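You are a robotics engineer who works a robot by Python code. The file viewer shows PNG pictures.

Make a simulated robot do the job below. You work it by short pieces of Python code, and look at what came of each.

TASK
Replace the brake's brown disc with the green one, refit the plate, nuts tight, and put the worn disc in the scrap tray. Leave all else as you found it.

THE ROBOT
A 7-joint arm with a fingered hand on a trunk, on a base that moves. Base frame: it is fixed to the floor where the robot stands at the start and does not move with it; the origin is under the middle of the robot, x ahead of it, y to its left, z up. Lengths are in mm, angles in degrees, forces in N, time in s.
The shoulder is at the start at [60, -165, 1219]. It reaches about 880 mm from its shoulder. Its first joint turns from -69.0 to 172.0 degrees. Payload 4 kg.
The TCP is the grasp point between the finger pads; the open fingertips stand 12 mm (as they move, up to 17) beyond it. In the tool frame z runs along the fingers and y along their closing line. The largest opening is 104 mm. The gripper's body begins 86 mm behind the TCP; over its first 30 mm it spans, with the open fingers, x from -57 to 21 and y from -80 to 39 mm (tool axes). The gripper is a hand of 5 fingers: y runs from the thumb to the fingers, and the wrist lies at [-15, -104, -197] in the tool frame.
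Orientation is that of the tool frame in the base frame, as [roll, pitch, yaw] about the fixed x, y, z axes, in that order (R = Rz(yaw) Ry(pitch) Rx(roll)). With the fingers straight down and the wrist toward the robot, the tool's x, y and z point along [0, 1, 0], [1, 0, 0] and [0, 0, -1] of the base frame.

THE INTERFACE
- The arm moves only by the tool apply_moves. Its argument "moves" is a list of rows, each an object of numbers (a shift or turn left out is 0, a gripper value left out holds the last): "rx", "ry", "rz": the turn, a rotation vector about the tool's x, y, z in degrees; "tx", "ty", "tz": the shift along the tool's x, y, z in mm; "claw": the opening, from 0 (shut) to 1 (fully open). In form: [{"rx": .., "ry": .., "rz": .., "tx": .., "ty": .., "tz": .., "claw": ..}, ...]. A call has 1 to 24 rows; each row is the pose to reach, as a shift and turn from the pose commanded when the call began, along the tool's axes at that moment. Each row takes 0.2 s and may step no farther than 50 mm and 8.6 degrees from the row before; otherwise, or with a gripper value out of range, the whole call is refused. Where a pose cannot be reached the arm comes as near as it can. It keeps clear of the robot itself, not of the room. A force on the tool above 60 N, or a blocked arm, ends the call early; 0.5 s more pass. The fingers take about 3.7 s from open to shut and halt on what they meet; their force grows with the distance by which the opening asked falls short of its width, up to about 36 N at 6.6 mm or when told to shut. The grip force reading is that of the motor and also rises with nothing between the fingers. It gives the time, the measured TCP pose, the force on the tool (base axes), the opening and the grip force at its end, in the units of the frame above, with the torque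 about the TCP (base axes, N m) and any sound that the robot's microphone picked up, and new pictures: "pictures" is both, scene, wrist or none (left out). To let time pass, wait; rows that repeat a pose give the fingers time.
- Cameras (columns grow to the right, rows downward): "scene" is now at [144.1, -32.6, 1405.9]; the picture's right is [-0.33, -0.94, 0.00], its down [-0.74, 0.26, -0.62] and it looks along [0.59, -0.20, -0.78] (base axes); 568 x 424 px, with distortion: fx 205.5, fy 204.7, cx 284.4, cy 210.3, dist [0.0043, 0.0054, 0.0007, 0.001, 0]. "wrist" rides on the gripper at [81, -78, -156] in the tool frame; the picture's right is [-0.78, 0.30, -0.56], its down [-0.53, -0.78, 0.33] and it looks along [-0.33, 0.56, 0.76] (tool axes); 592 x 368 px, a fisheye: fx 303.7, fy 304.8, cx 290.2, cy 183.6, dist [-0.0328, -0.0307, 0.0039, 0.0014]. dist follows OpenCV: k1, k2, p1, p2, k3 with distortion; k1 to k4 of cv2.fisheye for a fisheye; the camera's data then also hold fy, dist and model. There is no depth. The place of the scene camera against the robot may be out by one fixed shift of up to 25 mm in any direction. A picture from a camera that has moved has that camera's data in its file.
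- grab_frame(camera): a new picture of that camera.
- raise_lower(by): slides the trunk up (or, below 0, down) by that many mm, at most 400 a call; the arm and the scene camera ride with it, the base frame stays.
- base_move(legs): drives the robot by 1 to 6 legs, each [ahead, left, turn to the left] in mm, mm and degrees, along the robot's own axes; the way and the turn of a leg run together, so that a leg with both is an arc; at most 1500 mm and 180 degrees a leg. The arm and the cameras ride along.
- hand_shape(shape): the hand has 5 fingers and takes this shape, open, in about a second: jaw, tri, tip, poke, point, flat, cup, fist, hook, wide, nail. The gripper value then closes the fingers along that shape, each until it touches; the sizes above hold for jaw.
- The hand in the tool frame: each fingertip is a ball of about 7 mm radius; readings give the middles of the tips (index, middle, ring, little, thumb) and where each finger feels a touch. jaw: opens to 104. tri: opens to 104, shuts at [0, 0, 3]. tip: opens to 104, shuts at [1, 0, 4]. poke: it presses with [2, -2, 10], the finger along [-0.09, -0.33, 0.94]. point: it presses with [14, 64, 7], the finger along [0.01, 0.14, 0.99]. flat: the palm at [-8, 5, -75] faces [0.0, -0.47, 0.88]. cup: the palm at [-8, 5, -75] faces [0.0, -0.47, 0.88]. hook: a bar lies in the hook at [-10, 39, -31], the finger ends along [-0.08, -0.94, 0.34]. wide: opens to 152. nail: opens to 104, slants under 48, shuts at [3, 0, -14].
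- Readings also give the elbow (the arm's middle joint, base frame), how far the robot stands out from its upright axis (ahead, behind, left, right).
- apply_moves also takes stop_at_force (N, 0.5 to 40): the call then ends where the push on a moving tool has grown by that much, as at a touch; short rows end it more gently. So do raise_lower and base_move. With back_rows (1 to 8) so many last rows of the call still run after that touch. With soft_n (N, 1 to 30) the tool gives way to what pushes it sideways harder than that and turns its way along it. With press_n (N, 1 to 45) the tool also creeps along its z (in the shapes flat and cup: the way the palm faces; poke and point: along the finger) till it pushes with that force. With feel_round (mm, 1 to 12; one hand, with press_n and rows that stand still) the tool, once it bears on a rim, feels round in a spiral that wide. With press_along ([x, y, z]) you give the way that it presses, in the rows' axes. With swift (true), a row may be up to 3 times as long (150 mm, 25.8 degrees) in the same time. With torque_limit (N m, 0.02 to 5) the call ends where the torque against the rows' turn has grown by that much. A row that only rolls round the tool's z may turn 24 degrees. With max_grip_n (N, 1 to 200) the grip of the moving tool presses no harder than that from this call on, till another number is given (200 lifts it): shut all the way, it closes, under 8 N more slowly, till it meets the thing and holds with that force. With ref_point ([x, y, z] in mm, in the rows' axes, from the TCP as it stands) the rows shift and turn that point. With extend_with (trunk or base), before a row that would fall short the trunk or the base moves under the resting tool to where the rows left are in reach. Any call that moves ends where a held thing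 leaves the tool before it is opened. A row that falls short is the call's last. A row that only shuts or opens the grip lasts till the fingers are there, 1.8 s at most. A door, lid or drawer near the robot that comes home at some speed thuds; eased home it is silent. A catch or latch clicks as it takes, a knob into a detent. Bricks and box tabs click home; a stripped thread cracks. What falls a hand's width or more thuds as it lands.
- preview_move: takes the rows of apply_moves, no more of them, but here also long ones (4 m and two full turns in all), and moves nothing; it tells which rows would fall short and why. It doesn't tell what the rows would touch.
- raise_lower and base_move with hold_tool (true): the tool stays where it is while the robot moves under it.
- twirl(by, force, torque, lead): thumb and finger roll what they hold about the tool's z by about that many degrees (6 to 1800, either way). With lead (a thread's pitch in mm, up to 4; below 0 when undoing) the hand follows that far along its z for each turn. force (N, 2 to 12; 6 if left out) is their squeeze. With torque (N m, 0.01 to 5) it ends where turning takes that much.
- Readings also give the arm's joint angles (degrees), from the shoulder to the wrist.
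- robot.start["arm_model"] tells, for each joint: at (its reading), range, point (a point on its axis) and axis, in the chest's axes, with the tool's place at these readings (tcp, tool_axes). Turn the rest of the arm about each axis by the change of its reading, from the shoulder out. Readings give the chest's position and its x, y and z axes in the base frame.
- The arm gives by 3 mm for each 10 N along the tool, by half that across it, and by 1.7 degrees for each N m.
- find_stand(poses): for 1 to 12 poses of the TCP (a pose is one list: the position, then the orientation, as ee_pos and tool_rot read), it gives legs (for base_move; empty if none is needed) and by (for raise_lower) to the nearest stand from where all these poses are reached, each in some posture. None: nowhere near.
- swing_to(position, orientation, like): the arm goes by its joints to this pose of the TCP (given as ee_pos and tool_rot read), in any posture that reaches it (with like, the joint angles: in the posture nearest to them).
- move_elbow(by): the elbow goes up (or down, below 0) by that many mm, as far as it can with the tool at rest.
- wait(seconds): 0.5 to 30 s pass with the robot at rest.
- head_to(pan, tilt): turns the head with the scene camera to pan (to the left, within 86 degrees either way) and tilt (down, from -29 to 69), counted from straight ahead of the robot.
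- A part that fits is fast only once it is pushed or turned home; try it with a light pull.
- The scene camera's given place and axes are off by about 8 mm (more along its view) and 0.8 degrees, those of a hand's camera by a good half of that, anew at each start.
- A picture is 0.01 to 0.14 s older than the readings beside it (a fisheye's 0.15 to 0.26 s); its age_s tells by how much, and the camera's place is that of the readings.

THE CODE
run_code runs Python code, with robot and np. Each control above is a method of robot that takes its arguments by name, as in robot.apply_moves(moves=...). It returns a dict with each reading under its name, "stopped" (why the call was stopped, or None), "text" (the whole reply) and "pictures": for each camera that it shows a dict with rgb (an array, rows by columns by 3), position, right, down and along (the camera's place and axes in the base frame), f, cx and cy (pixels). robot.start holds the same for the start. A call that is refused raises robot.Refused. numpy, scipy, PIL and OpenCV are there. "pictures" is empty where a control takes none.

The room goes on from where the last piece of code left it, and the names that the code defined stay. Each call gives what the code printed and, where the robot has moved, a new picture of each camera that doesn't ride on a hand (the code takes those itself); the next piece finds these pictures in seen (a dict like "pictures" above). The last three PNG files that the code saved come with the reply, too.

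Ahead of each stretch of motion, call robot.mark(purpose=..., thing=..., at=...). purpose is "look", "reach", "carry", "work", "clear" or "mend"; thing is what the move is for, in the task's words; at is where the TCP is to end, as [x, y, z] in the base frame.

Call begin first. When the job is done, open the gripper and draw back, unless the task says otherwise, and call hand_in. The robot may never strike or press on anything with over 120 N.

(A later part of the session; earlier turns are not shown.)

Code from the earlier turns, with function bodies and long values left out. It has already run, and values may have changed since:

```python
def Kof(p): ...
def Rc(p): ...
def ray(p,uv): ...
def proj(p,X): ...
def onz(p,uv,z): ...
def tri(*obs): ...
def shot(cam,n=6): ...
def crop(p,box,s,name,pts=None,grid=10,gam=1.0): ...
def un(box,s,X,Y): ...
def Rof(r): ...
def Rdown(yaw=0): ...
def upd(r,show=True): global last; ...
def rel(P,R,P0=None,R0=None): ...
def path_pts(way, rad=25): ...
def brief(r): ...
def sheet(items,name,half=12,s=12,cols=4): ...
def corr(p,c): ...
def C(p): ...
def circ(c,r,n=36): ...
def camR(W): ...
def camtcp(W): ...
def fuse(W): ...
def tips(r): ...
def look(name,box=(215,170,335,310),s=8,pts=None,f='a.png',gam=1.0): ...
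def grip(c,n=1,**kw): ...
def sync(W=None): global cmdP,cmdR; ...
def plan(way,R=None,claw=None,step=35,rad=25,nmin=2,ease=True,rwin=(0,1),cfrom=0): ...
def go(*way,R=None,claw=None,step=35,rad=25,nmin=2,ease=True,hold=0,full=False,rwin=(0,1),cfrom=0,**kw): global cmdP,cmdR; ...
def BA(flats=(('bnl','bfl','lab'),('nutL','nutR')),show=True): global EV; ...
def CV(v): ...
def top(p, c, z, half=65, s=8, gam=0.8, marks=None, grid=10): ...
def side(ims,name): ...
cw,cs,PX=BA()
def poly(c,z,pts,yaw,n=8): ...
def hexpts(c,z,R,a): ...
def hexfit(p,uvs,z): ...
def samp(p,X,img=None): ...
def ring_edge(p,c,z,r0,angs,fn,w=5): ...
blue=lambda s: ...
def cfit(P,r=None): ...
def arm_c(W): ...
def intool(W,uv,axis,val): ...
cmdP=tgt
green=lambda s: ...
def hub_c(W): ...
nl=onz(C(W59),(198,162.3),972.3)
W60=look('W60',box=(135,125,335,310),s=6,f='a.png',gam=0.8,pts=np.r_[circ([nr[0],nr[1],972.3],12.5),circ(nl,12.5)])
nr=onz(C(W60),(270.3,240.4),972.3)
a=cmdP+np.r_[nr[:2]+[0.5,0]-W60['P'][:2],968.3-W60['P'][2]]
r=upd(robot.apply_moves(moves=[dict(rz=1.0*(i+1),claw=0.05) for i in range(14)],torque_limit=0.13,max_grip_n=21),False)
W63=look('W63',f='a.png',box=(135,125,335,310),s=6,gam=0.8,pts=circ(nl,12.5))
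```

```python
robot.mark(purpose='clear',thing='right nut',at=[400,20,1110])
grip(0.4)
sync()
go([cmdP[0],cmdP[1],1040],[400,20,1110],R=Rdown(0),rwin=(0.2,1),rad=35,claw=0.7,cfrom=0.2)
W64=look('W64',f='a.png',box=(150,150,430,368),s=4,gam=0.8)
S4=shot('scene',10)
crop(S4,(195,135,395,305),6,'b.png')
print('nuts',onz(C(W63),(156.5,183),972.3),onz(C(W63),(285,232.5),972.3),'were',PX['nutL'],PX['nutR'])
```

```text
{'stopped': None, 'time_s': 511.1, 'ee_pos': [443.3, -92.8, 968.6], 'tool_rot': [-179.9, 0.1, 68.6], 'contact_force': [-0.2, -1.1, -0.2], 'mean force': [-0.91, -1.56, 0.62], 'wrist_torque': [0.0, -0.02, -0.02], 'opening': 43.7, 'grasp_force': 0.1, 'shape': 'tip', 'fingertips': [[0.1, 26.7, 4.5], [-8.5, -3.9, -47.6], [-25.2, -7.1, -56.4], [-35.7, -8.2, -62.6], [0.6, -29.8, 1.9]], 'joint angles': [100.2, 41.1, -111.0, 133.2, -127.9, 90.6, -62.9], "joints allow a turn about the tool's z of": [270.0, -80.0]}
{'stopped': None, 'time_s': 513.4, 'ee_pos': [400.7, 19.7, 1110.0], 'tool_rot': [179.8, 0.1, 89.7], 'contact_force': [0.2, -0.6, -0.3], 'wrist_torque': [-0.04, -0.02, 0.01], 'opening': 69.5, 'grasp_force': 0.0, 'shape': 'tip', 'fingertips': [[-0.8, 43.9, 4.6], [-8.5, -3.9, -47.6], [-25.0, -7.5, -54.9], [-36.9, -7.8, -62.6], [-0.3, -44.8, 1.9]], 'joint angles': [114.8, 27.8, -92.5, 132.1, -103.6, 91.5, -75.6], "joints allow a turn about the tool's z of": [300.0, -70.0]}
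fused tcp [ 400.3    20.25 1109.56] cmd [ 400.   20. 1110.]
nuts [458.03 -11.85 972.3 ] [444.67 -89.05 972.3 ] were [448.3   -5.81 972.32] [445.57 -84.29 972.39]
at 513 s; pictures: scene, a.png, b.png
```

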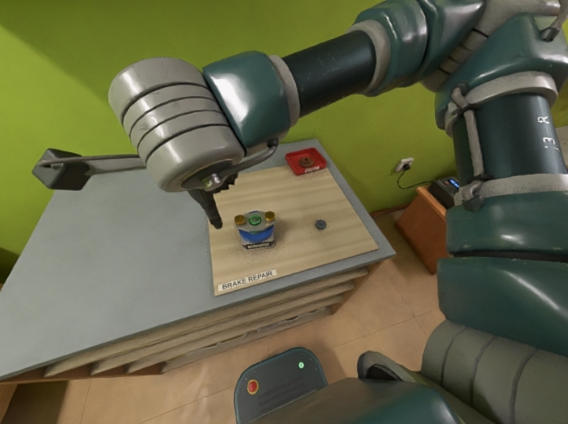

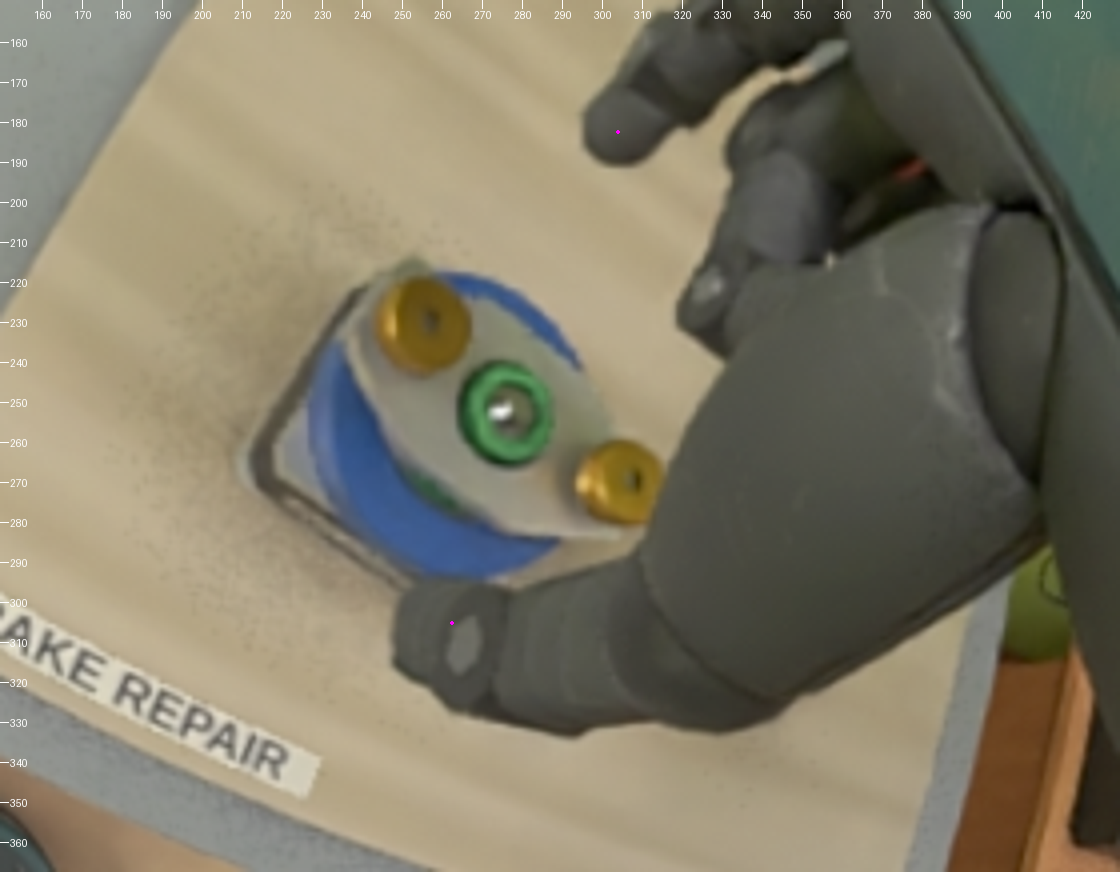

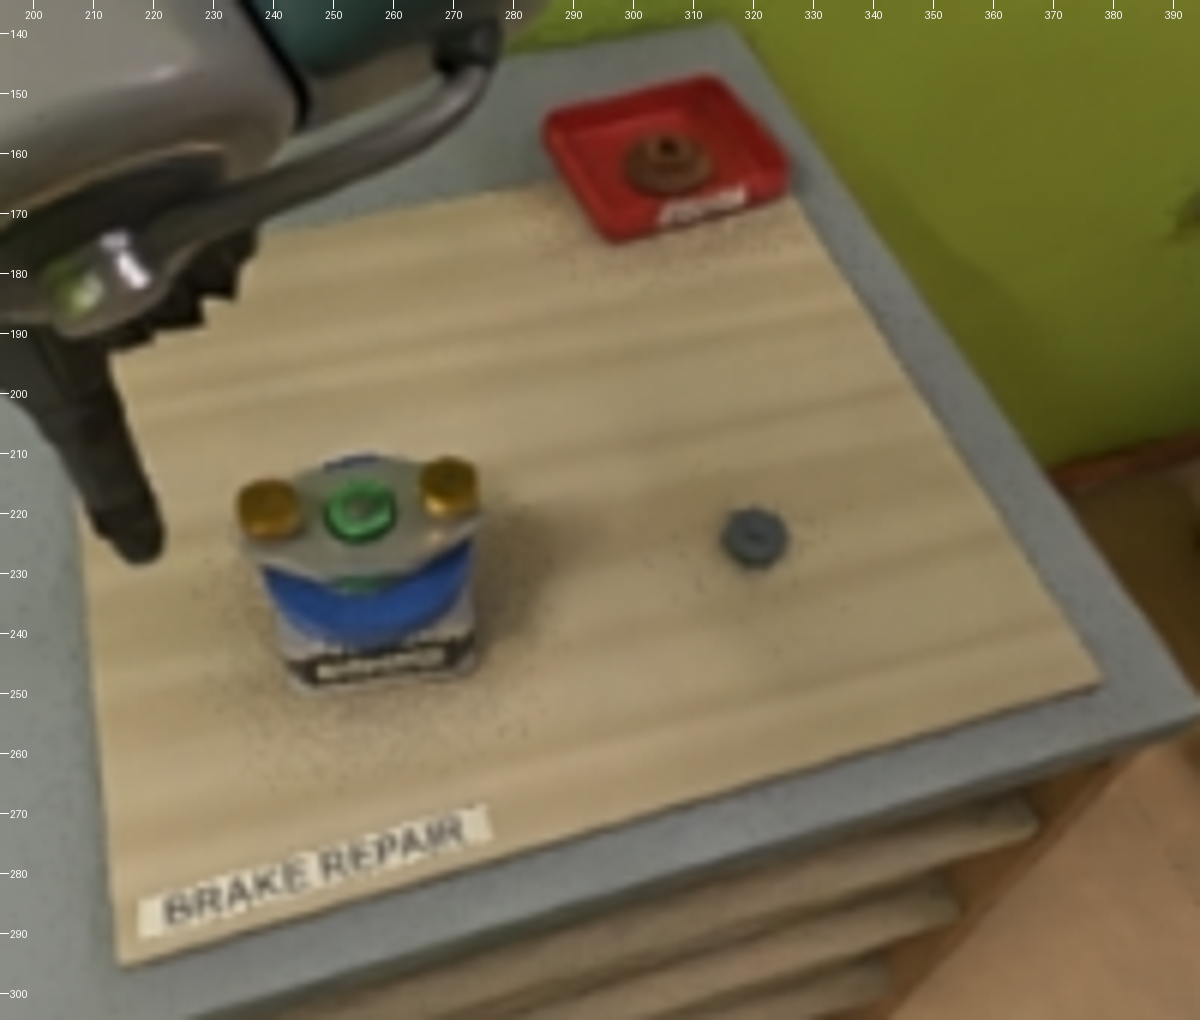

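Request:
hand_in()

```text
Handed in.
```

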